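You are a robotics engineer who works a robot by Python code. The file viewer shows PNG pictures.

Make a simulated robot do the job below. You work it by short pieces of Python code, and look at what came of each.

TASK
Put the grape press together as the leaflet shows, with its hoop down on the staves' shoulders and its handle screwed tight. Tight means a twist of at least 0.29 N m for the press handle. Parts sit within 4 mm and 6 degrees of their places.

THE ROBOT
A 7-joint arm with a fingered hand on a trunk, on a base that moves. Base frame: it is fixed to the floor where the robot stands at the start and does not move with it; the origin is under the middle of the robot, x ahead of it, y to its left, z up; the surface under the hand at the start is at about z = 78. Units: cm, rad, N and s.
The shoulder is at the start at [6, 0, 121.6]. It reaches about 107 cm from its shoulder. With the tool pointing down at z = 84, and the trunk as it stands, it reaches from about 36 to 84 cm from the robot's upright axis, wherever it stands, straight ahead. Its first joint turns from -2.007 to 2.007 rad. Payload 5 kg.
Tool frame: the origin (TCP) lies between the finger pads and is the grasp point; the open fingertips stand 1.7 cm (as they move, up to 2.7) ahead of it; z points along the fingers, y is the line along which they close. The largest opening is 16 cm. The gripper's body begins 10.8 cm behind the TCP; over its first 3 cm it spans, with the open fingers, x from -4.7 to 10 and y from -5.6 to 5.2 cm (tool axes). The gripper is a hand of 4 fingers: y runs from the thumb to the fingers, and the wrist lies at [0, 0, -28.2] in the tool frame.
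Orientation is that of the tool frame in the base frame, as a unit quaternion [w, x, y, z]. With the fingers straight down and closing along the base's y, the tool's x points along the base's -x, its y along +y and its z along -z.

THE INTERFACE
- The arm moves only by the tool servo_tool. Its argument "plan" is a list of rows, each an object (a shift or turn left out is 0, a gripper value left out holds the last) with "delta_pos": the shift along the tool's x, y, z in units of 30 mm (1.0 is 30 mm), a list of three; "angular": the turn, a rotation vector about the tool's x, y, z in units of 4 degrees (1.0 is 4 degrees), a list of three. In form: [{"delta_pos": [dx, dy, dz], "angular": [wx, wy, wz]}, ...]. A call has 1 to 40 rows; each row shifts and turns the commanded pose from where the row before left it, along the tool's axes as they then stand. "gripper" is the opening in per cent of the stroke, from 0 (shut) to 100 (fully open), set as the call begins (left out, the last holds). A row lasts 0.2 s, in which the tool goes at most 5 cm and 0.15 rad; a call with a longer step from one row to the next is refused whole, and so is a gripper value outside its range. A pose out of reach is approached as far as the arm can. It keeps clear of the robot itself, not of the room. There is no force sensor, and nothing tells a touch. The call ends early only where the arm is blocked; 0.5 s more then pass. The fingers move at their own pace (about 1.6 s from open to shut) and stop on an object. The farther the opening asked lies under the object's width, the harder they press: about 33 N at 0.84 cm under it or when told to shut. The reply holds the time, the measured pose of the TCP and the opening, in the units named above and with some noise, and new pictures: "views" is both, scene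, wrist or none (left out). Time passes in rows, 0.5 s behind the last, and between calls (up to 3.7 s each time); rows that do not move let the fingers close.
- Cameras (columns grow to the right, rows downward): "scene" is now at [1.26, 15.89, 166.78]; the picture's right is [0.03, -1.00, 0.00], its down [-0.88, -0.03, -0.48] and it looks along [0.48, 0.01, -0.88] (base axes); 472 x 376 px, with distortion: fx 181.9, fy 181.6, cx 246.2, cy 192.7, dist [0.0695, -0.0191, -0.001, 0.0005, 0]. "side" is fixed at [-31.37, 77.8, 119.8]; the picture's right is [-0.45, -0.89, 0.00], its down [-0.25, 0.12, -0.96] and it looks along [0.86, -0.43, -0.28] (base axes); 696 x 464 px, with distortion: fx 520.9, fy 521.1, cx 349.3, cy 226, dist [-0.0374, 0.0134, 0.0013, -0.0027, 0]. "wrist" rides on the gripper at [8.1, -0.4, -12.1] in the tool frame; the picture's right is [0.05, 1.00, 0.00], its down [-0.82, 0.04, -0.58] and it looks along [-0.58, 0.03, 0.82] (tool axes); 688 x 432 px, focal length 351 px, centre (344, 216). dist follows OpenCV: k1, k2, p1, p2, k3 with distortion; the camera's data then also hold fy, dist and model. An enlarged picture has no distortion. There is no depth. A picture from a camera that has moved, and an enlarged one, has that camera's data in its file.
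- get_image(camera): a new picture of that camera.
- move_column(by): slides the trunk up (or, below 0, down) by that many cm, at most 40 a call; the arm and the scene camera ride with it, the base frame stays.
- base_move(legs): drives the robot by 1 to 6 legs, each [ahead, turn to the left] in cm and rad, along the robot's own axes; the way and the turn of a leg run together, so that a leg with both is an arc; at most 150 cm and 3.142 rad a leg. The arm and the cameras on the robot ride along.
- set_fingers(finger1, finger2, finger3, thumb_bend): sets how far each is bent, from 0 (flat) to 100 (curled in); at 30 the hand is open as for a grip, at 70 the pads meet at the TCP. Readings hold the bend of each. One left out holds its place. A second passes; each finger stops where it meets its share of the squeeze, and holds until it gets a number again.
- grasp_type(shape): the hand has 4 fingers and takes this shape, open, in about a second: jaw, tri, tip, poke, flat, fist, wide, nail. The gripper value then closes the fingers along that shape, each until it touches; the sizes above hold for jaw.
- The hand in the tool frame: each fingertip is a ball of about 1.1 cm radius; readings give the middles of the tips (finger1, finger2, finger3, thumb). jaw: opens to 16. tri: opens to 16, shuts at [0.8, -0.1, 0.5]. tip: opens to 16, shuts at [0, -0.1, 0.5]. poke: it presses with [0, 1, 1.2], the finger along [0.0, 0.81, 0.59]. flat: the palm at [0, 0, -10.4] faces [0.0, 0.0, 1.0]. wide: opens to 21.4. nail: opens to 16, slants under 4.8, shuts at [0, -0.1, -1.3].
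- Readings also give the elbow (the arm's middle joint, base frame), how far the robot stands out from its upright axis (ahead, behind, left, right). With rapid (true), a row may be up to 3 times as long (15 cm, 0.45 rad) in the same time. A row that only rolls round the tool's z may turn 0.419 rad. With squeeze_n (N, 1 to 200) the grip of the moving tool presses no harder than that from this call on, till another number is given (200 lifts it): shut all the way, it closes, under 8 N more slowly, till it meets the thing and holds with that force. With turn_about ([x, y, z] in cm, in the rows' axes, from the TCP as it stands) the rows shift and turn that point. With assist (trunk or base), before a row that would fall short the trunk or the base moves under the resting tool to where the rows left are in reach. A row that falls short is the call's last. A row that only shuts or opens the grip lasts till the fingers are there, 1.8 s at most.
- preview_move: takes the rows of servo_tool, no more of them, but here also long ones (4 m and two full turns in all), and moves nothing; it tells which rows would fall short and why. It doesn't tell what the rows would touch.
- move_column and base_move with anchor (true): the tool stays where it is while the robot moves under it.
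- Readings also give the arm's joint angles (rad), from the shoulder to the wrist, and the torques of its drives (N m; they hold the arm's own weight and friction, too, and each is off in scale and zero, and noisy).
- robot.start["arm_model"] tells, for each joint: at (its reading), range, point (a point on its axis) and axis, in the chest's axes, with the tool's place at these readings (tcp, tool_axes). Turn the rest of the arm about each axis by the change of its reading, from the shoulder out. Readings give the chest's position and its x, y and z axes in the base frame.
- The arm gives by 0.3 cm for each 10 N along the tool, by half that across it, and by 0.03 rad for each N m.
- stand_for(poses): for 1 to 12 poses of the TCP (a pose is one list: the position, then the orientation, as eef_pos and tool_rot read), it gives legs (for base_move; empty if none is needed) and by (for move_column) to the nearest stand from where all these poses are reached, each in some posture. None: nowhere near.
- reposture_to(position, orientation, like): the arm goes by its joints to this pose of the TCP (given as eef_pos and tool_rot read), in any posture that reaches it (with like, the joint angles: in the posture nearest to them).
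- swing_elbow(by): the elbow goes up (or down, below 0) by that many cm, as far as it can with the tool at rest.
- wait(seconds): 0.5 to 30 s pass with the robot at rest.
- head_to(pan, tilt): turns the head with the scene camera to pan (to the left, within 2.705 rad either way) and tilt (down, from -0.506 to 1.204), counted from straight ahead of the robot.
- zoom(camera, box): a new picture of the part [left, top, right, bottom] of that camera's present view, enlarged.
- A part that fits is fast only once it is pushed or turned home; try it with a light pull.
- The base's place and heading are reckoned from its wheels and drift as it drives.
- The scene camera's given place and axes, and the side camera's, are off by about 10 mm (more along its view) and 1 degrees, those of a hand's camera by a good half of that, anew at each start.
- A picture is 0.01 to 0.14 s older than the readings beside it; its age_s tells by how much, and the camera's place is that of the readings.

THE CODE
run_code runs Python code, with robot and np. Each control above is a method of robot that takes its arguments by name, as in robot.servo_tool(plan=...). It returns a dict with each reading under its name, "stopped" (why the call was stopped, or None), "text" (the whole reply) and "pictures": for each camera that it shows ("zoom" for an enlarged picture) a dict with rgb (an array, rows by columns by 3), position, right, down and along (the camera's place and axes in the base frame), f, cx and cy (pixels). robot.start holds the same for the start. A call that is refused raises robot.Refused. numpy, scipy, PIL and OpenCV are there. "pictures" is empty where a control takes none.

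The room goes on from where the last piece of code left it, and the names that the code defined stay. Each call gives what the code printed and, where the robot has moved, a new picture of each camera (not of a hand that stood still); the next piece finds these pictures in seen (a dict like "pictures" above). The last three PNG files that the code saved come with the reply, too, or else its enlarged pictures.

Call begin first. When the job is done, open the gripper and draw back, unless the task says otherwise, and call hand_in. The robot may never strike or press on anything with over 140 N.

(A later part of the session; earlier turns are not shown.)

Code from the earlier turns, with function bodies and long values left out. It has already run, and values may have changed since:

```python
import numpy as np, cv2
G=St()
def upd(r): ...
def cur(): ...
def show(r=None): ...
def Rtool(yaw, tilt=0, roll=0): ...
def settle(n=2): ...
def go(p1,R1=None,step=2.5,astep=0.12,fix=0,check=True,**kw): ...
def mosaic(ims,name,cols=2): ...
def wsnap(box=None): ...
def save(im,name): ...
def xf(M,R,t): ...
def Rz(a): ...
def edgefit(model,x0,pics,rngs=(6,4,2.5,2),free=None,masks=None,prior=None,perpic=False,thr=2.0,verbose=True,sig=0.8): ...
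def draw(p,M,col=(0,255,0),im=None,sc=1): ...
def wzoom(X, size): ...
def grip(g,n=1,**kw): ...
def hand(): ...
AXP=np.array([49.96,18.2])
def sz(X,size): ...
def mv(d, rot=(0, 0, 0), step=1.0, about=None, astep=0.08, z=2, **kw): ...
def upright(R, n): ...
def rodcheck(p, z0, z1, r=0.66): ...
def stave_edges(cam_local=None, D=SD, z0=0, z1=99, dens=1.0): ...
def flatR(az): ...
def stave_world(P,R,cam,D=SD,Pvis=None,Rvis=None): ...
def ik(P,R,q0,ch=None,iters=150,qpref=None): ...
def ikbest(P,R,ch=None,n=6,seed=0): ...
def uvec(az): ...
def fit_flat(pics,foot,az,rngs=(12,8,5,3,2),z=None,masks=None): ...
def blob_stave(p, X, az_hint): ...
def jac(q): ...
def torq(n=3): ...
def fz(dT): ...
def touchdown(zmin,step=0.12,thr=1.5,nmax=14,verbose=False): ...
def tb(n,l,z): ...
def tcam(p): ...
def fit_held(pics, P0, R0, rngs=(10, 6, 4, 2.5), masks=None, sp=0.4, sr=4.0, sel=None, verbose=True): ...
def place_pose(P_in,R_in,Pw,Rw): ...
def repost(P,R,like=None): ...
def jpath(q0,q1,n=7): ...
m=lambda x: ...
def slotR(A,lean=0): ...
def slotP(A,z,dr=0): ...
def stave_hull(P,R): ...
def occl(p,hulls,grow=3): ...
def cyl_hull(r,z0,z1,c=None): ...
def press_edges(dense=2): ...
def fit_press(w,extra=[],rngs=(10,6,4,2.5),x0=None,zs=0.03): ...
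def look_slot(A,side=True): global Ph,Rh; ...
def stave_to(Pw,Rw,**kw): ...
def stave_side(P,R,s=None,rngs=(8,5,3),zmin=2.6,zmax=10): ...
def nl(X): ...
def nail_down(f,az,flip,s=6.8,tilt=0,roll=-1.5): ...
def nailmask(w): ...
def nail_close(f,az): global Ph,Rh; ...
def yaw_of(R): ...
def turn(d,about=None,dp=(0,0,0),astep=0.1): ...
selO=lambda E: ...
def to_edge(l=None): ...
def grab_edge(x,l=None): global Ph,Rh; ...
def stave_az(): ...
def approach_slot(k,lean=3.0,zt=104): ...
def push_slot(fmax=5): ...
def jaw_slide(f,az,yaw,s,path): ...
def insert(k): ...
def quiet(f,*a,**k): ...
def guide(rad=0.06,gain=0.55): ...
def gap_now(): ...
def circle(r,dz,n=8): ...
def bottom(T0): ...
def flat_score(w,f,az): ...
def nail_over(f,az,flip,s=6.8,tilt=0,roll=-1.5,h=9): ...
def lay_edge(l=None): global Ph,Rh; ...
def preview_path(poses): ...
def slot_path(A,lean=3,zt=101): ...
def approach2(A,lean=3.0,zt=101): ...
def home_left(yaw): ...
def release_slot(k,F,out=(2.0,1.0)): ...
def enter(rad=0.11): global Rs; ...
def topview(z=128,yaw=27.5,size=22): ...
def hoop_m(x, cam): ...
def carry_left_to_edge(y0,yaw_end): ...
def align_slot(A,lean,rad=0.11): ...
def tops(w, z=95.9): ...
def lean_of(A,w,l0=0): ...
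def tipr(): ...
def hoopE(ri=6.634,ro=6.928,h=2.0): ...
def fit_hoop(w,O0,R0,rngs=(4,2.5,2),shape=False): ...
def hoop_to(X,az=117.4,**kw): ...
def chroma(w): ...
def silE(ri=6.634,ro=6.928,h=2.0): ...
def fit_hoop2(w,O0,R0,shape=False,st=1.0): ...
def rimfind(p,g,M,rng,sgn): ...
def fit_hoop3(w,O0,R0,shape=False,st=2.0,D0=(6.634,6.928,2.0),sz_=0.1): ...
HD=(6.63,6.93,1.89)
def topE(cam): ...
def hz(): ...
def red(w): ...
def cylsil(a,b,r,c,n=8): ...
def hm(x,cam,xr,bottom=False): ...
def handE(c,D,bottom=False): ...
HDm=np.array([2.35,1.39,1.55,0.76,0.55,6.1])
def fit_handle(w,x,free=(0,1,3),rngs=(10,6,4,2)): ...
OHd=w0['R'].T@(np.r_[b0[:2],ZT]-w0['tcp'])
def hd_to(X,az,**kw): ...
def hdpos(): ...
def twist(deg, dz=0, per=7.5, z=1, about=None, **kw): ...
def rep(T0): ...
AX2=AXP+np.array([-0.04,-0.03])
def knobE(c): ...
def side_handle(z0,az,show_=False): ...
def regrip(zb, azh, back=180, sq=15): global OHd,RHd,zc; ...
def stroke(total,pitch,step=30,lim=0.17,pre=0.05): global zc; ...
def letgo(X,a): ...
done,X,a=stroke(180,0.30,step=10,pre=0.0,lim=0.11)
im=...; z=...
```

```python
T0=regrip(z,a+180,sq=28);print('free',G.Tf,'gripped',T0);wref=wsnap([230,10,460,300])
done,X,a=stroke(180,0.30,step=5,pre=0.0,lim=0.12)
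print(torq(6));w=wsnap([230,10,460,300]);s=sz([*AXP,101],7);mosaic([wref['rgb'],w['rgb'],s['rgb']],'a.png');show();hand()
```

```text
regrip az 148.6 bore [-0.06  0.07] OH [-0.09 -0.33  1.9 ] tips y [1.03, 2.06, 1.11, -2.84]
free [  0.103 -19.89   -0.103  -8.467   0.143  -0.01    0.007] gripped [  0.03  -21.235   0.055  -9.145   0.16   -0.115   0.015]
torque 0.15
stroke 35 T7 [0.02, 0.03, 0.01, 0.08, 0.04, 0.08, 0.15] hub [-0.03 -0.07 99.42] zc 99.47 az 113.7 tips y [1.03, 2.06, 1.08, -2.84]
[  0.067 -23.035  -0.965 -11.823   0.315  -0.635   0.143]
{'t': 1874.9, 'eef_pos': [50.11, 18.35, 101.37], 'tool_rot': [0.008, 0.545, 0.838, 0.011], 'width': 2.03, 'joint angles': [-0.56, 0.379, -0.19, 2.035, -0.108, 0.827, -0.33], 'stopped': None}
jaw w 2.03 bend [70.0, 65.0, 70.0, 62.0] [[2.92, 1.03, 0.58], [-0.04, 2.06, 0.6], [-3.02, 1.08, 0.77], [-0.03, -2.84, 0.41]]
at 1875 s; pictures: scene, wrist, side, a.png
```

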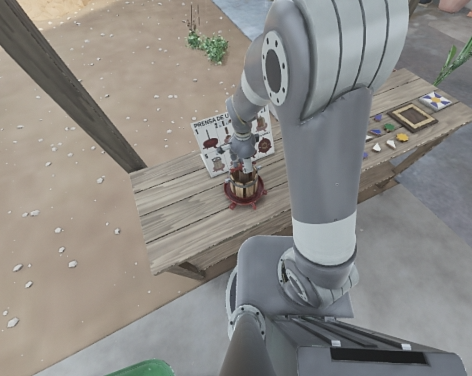

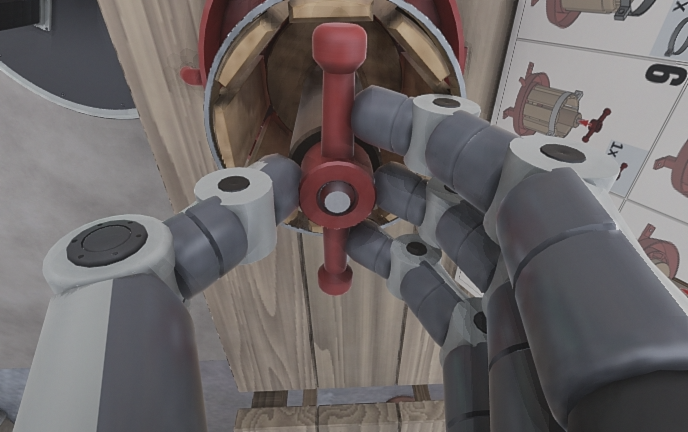

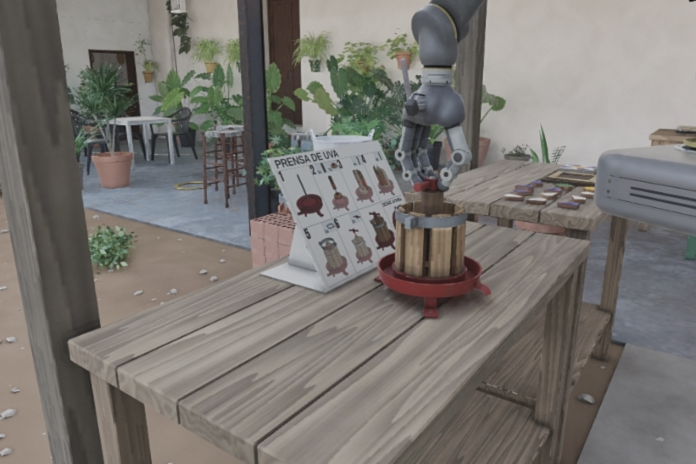

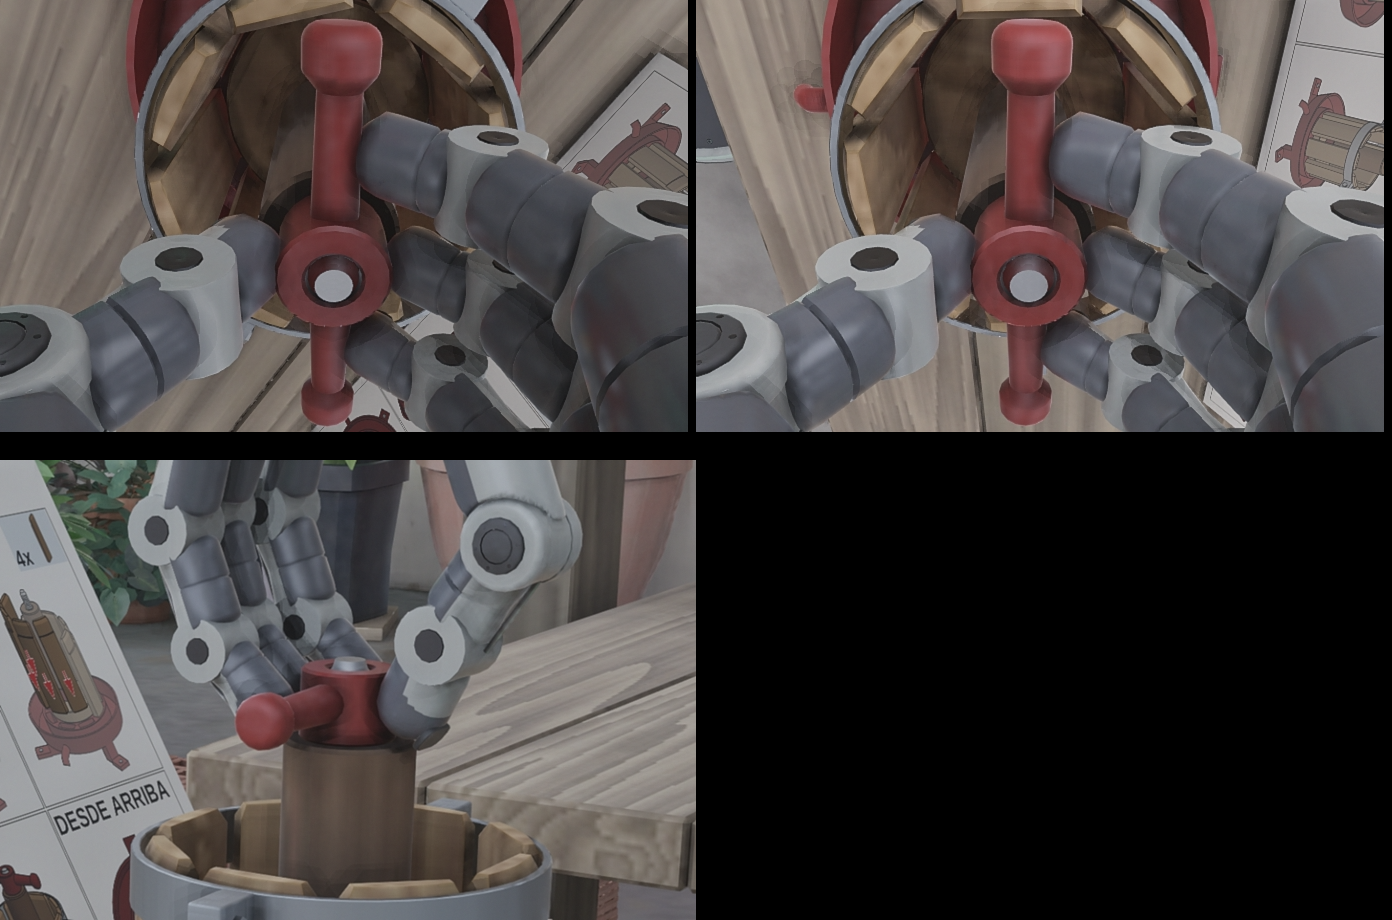

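```python
def hangle():
    w=wsnap([230,10,460,300]);X,a,up=hdpos();xr=np.r_[w['tcp']+w['R']@OHd,a,HDm];p=red(w)
    def m(y):
        c=Rz(xr[3]).T@(w['position']-xr[:3])
        E=np.r_[cylsil([5.0,0,HDm[1]],[5.7,0,HDm[1]],0.87,c,6),cylsil([-5.0,0,HDm[1]],[-5.7,0,HDm[1]],0.87,c,6),cylsil([2.2,0,HDm[1]],[4.3,0,HDm[1]],0.55,c,6),cylsil([-2.6,0,HDm[1]],[-4.3,0,HDm[1]],0.55,c,6)]
        return xf(E,Rz(y[0]),xr[:3]+uvec(xr[3]+90)*y[1])
    y=edgefit(m,[a,0],[p],rngs=(16,8,4,2),verbose=False);return y[0],a,draw(w,m(y))
LOG=[]
def tight(step,lim,nmax):
    for i in range(nmax):
        twist(-step);T=torq(5);ha,a,im=hangle();LOG.append((ha,a,T[6]));print('handle az',round(ha,1),'hand',round(a,1),'T7',round(T[6],3),'tips',[t[1] for t in G.last['fingertips']])
        if T[6]>lim: break
    return im
ha,a,im=hangle();print(ha,a)
im=tight(2,0.36,12);save(im,'a.png')
```

```text
114.84558153231335 113.7233034470616
handle az 113.3 hand 111.9 T7 0.174 tips [0.98, 2.06, 1.08, -2.84]
handle az 111.4 hand 109.9 T7 0.188 tips [0.98, 2.06, 1.22, -2.84]
handle az 109.8 hand 108.0 T7 0.21 tips [0.98, 2.06, 1.22, -2.84]
handle az 108.1 hand 106.2 T7 0.238 tips [0.98, 2.06, 1.22, -2.84]
handle az 106.3 hand 104.1 T7 0.256 tips [0.98, 2.06, 1.22, -2.84]
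handle az 104.6 hand 102.1 T7 0.29 tips [0.98, 2.06, 1.22, -2.84]
handle az 102.8 hand 100.1 T7 0.294 tips [0.98, 2.06, 1.22, -2.84]
handle az 101.3 hand 98.0 T7 0.336 tips [0.98, 2.06, 1.22, -2.84]
handle az 99.6 hand 96.2 T7 0.366 tips [0.98, 2.06, 1.22, -2.84]
at 1893 s; pictures: scene, wrist, side, a.png
```

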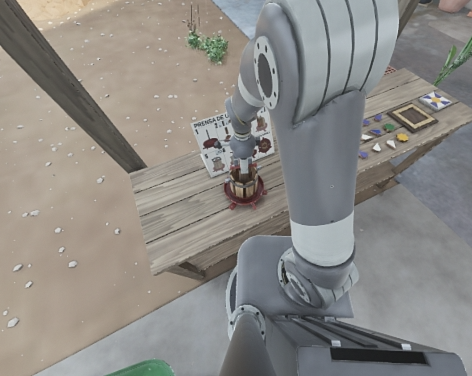

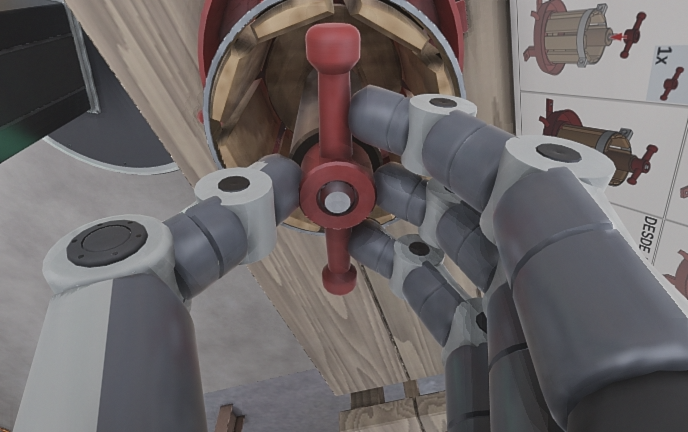

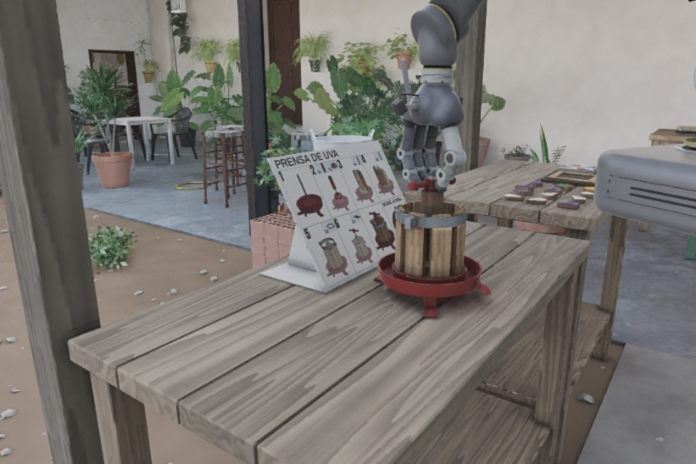

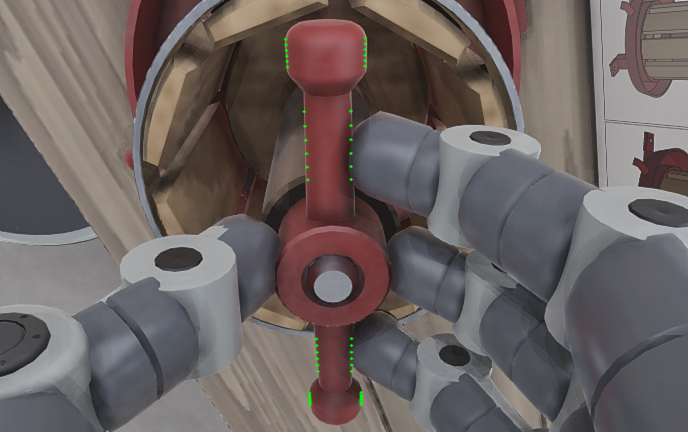

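```python
im=tight(2,0.44,5);T=torq(10);print(T);save(im,'a.png');save(sz([*AXP,97],14),'b.png')
```

```text
handle az 98.1 hand 94.4 T7 0.41 tips [0.87, 2.06, 1.22, -2.84]
handle az 96.5 hand 92.2 T7 0.436 tips [0.87, 2.06, 1.27, -2.84]
handle az 95.1 hand 90.5 T7 0.464 tips [0.87, 2.06, 1.27, -2.84]
[  0.071 -22.757  -1.472 -11.072   0.576  -0.116   0.472]
at 1903 s; pictures: scene, wrist, side, a.png, b.png
```

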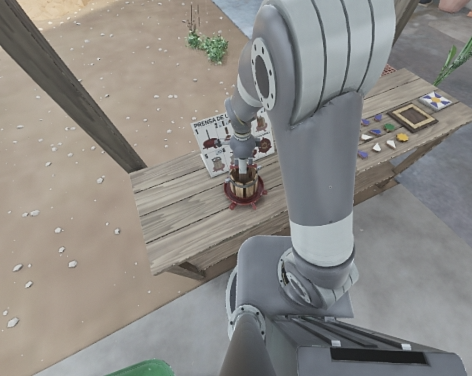

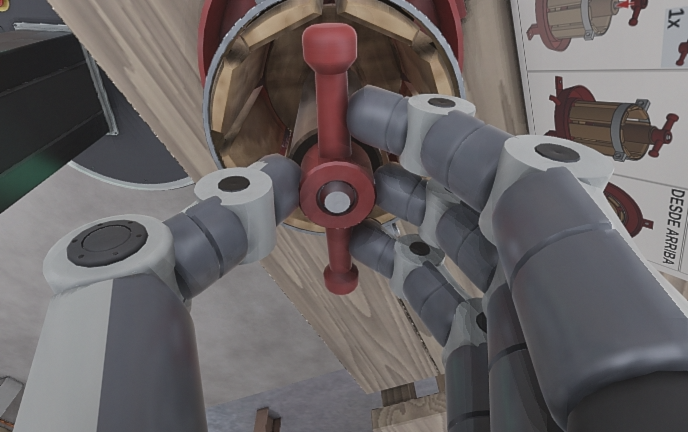

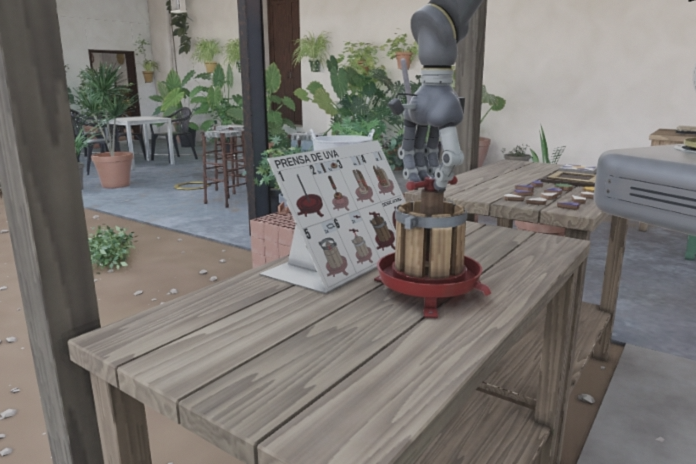

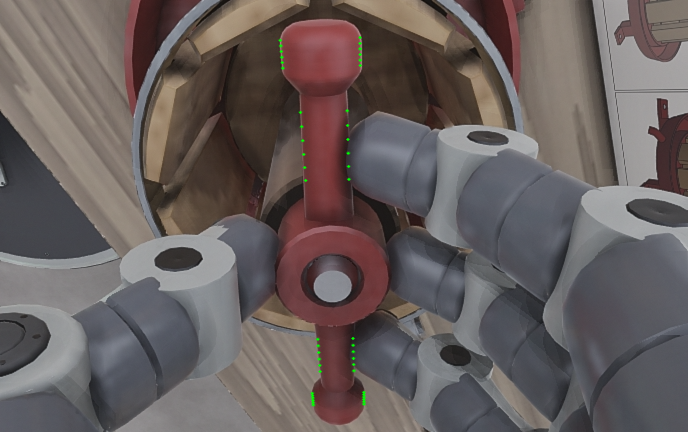

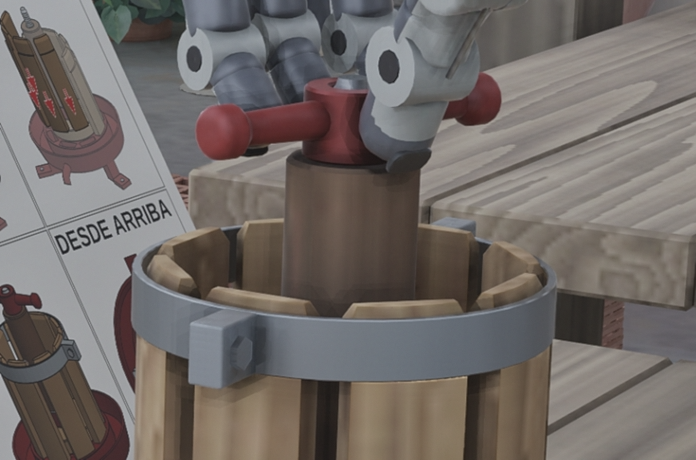

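```python
grip(34);print('T7 after release',torq(5)[6]);mv([0,0,3],step=0.9)
w=wsnap([230,10,460,300]);y,b,im=fit_handle(w,np.r_[AX2,99.45,95.1]);print(y,b)
mv([0,0,10],step=2,squeeze_n=200);grip(100)
w=topview(130,-62.5,20);im2=None
for k,(P,R) in G.stand.items():
    E=stave_world(P,R,w);im2=draw(w,E[E[:,2]>95.3],im=im2)
im2=draw(w,xf(hoopE(*HD)[50:],Rz(117.4),np.r_[AXP,93.7]),(255,255,0),im2)
s=sz([*AXP,92],24);mosaic([w['rgb'],im2,s['rgb'],im],'a.png');show()
wt=wzoom([*AXP,95],15);save(cv2.resize(wt['rgb'],None,fx=2,fy=2,interpolation=cv2.INTER_CUBIC),'b.png')
```

```text
T7 after release 0.018000000000000002
[49.906 18.    99.45  95.616] [ 49.916  18.169 101.8     0.742]
{'t': 1912.5, 'eef_pos': [51.05, 17.04, 115.75], 'tool_rot': [-0.176, 0.509, 0.836, 0.107], 'width': 15.96, 'joint angles': [-0.384, 0.293, -0.291, 1.805, 0.058, 1.497, -1.016], 'stopped': None}
at 1913 s; pictures: scene, wrist, side, a.png, b.png
```

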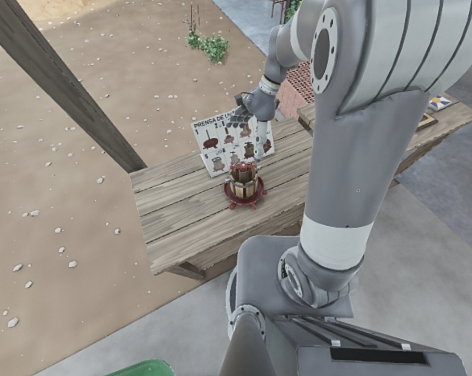

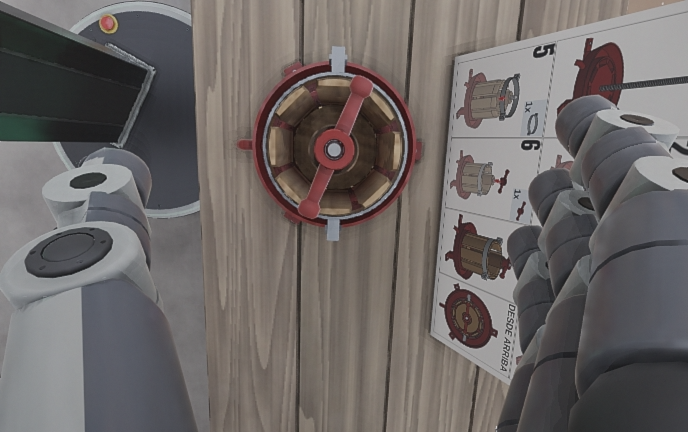

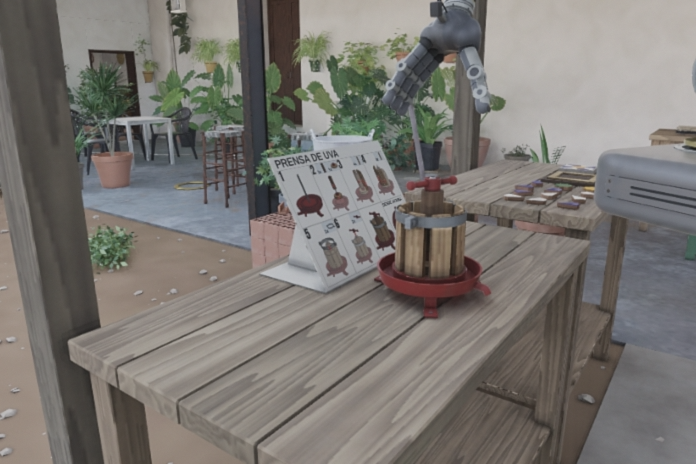

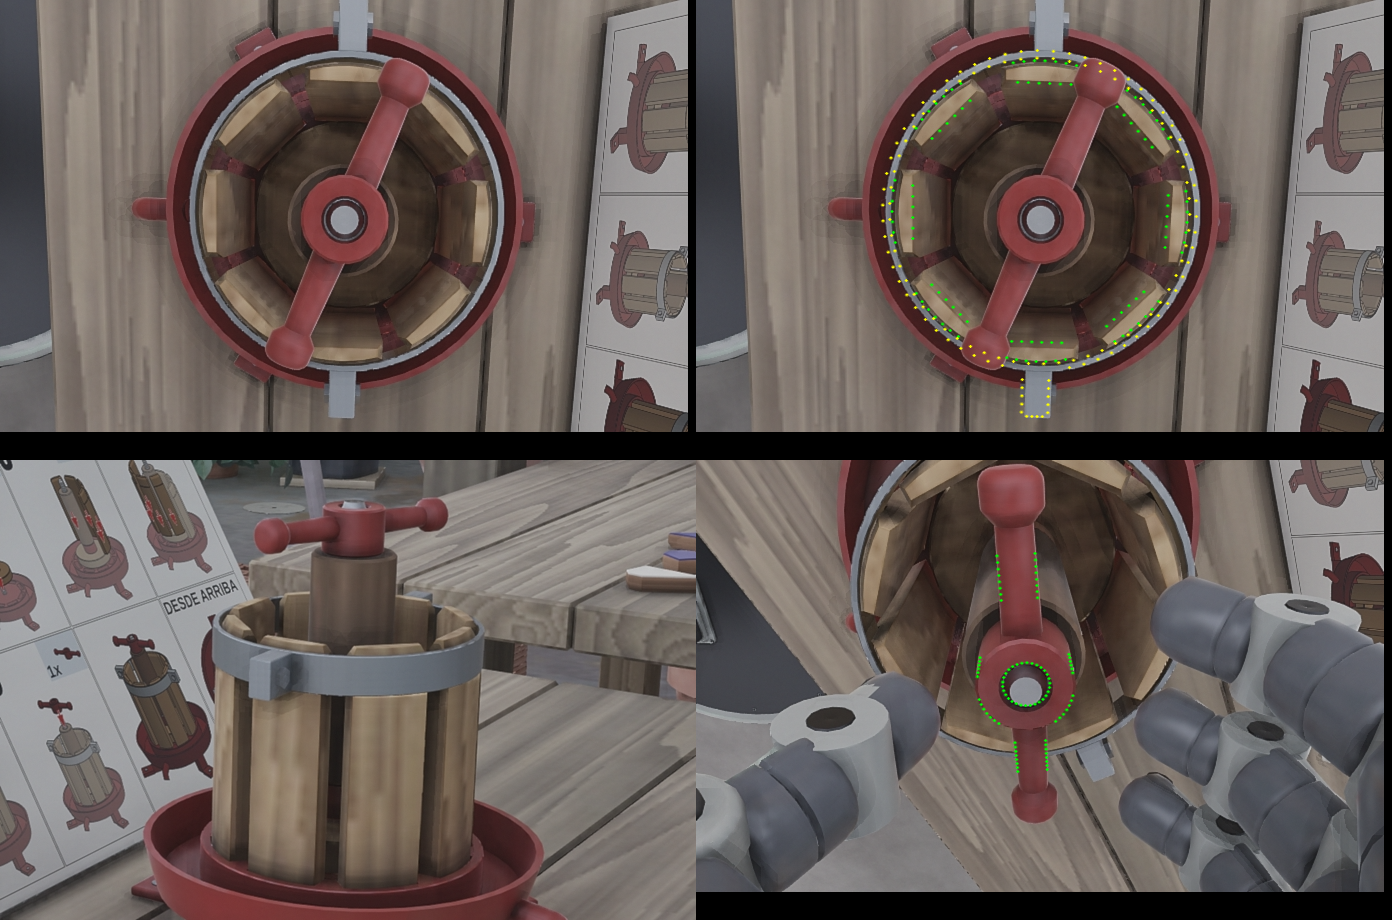

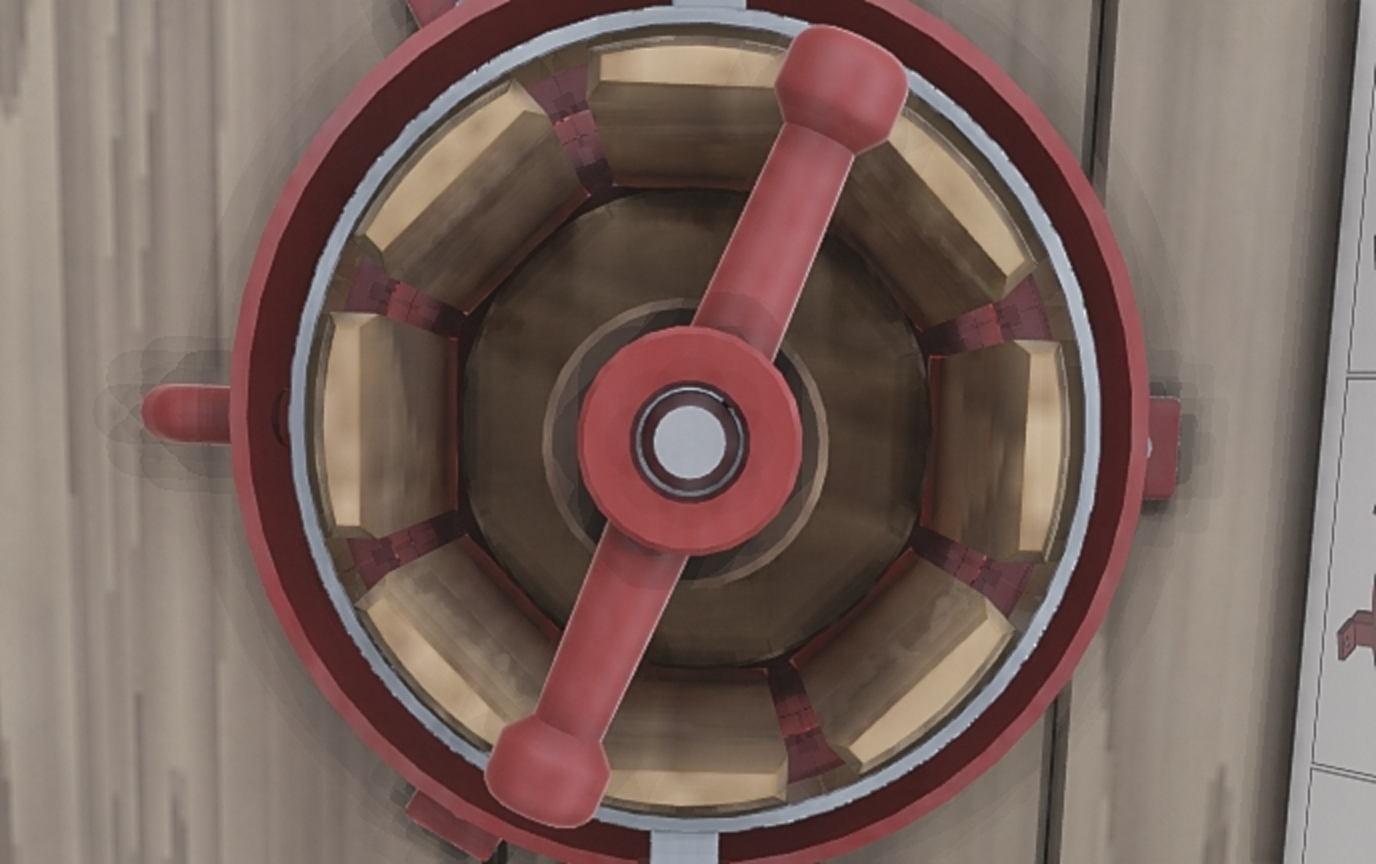

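```python
Rv=Rtool(297.4-180-360,0)
P,R=cur()
go([56,0,116],Rtool(-150,0),astep=0.1)
Pv=np.r_[AXP,104]+uvec(305)*21
Rv=Rtool(305-180-360,-20)
go(Pv+[0,0,8],Rtool(-200,-5),astep=0.1);go(Pv,Rv,astep=0.1);settle();show()
w=wzoom([*AXP,92],26);save(w,'a.png');w2=wzoom([*(AXP+uvec(305)[:2]*5),94.5],9);save(w2,'b.png')
```

```text
{'t': 1920.9, 'eef_pos': [62.09, 1.06, 103.98], 'tool_rot': [-0.08, 0.874, -0.453, -0.154], 'width': 15.96, 'joint angles': [-0.379, 0.805, -0.747, 1.499, 0.243, 1.665, 1.473], 'stopped': None}
at 1921 s; pictures: scene, wrist, side, a.png, b.png
```

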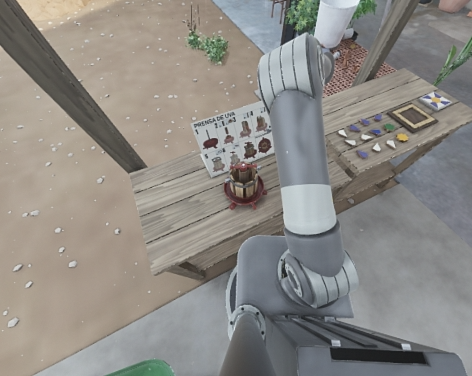

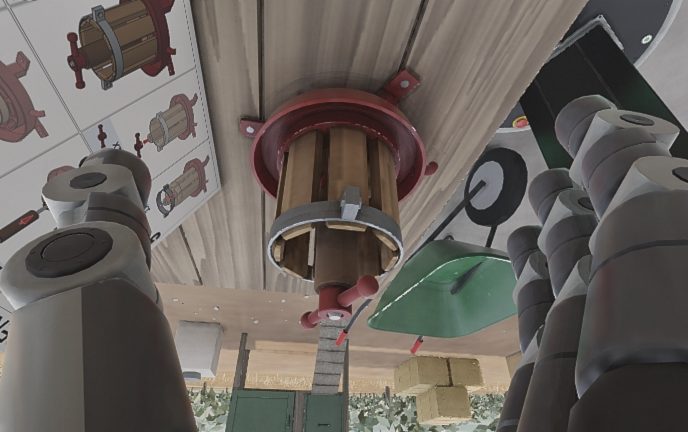

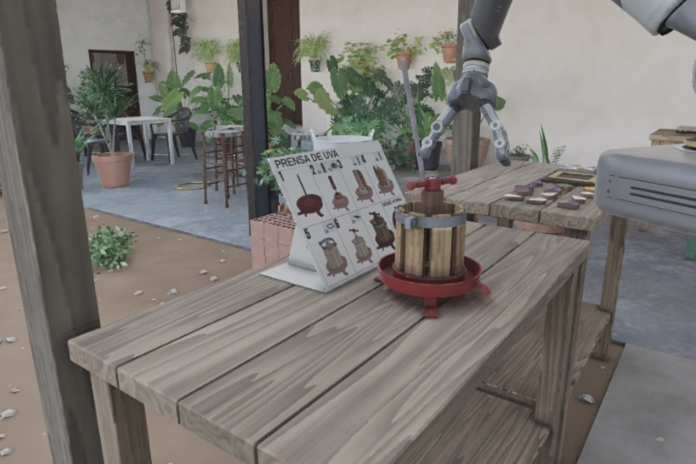

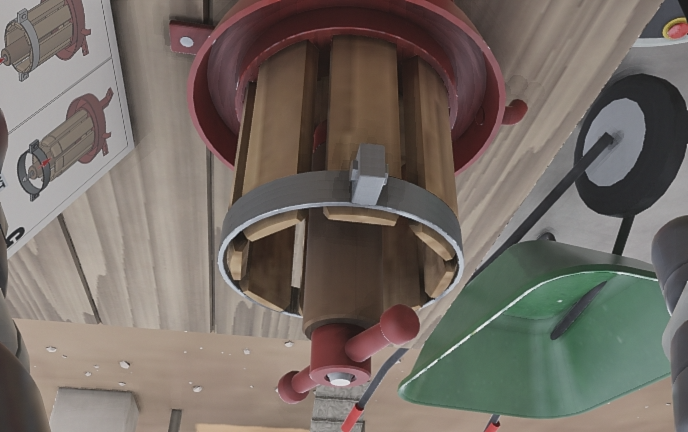

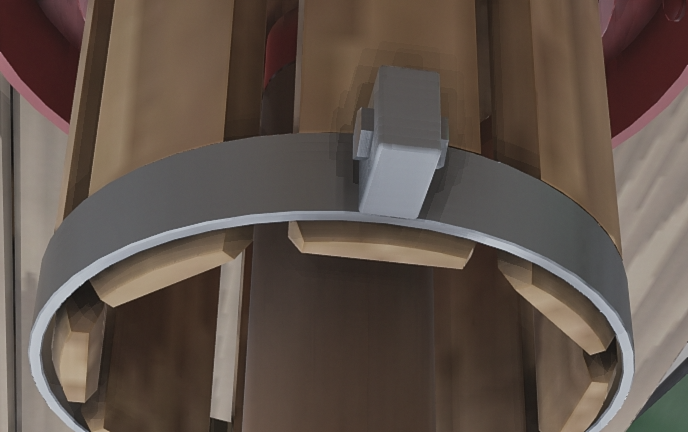

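```python
go([60,-10,118],Rtool(-200,0),astep=0.1);go([48,-22,120],Rtool(-160,0),astep=0.1);upd(robot.wait(seconds=3));show();hand()
s1=robot.get_image(camera='side')['pictures']['side']['rgb'];P0=robot.start['pictures']
c1=robot.get_image(camera='scene')['pictures']['scene']['rgb']
ims=[P0['side']['rgb'] if 'side' in P0 else s1,s1,P0['scene']['rgb'],c1];mosaic(ims,'a.png');save(sz([*AXP,92],26),'b.png')
```

```text
{'t': 1928.2, 'eef_pos': [47.85, -21.78, 119.94], 'tool_rot': [0.001, 0.986, 0.169, 0.0], 'width': 15.96, 'joint angles': [-0.22, 0.183, -0.782, 1.82, -0.264, 1.41, 0.222], 'stopped': None}
jaw w 15.96 bend [30.0, 30.0, 30.0, 30.0] [[3.04, 9.07, 0.57], [0.03, 9.09, 0.61], [-3.0, 9.13, 0.58], [0.04, -9.35, 0.39]]
at 1928 s; pictures: scene, wrist, side, a.png, b.png
```

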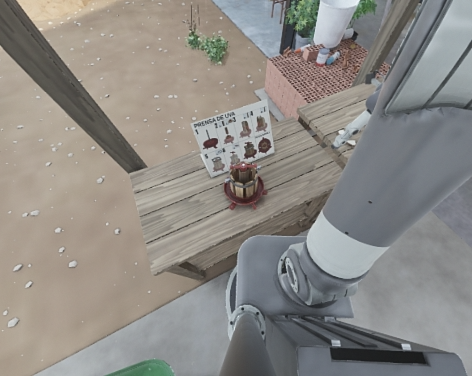

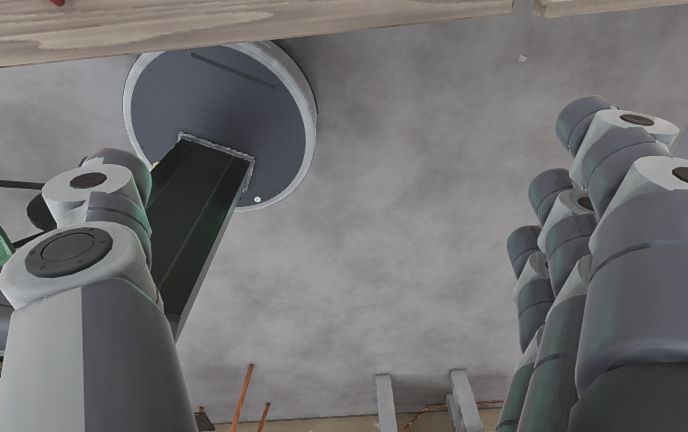

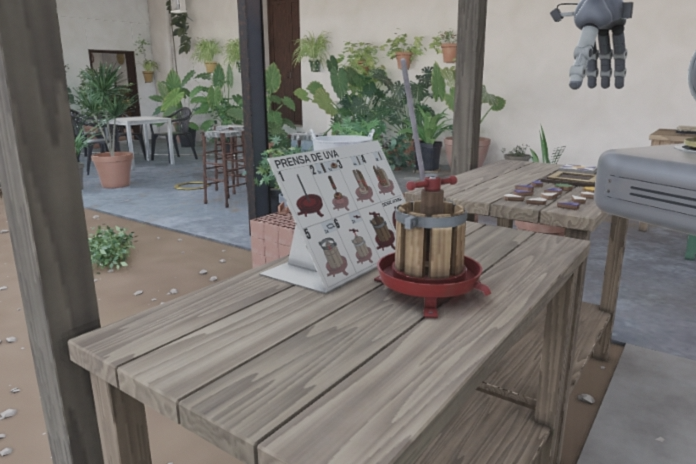

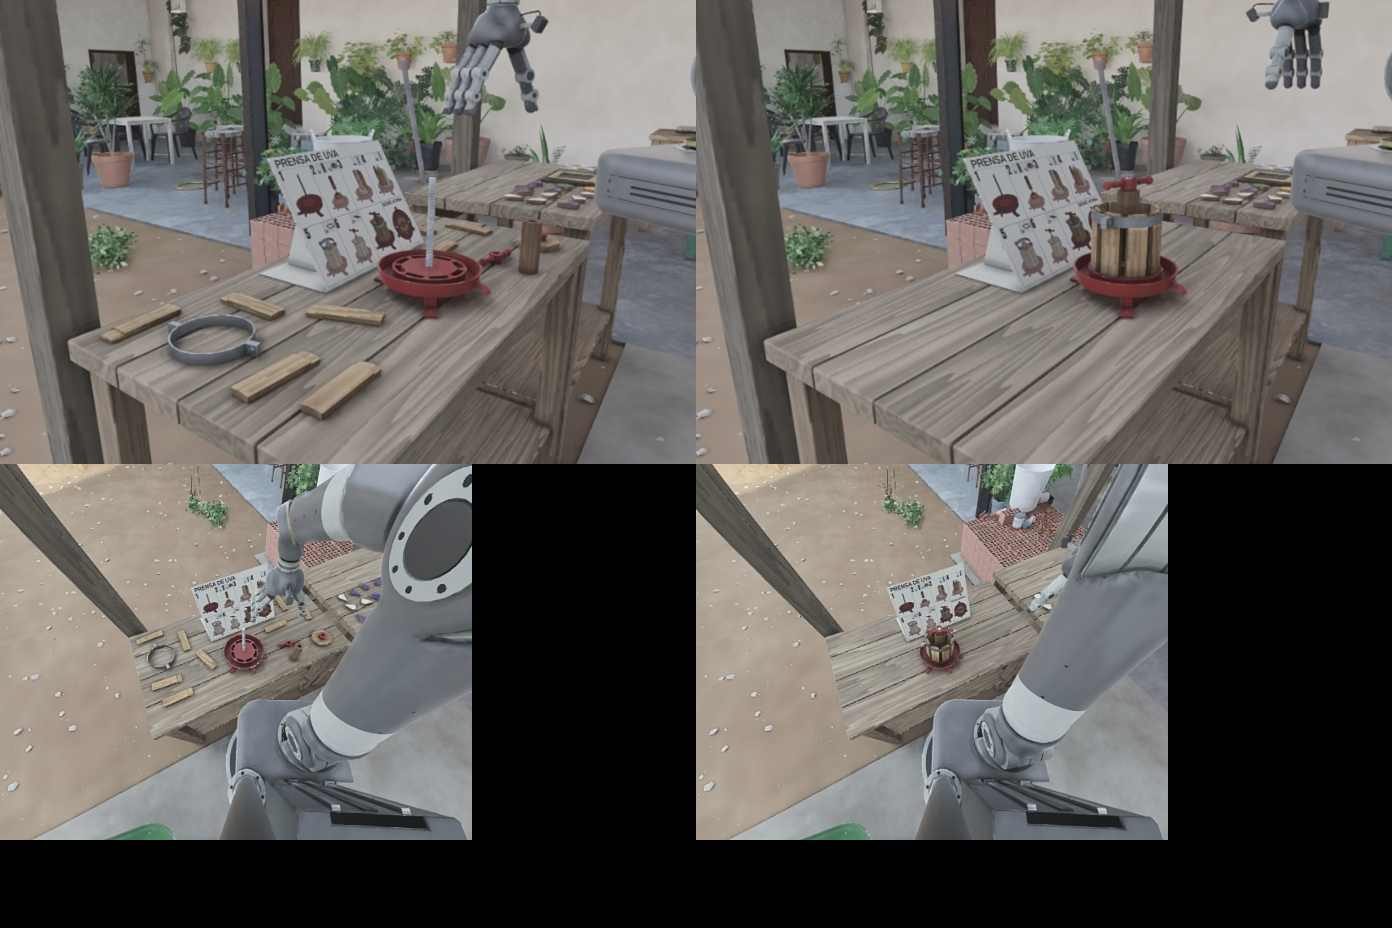

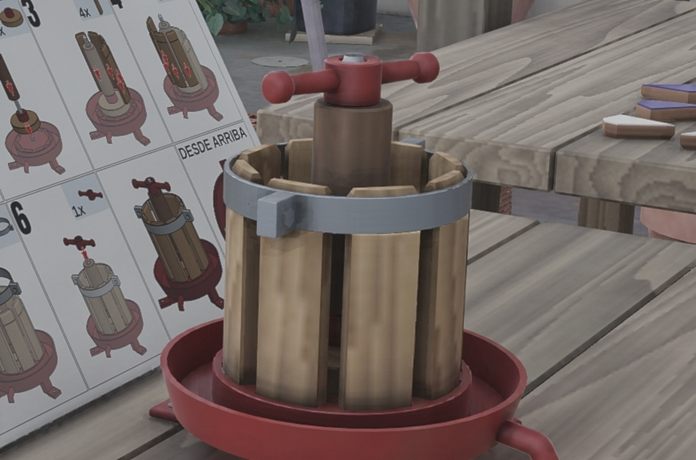

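Request:
hand_in()

```text
Handed in.
```

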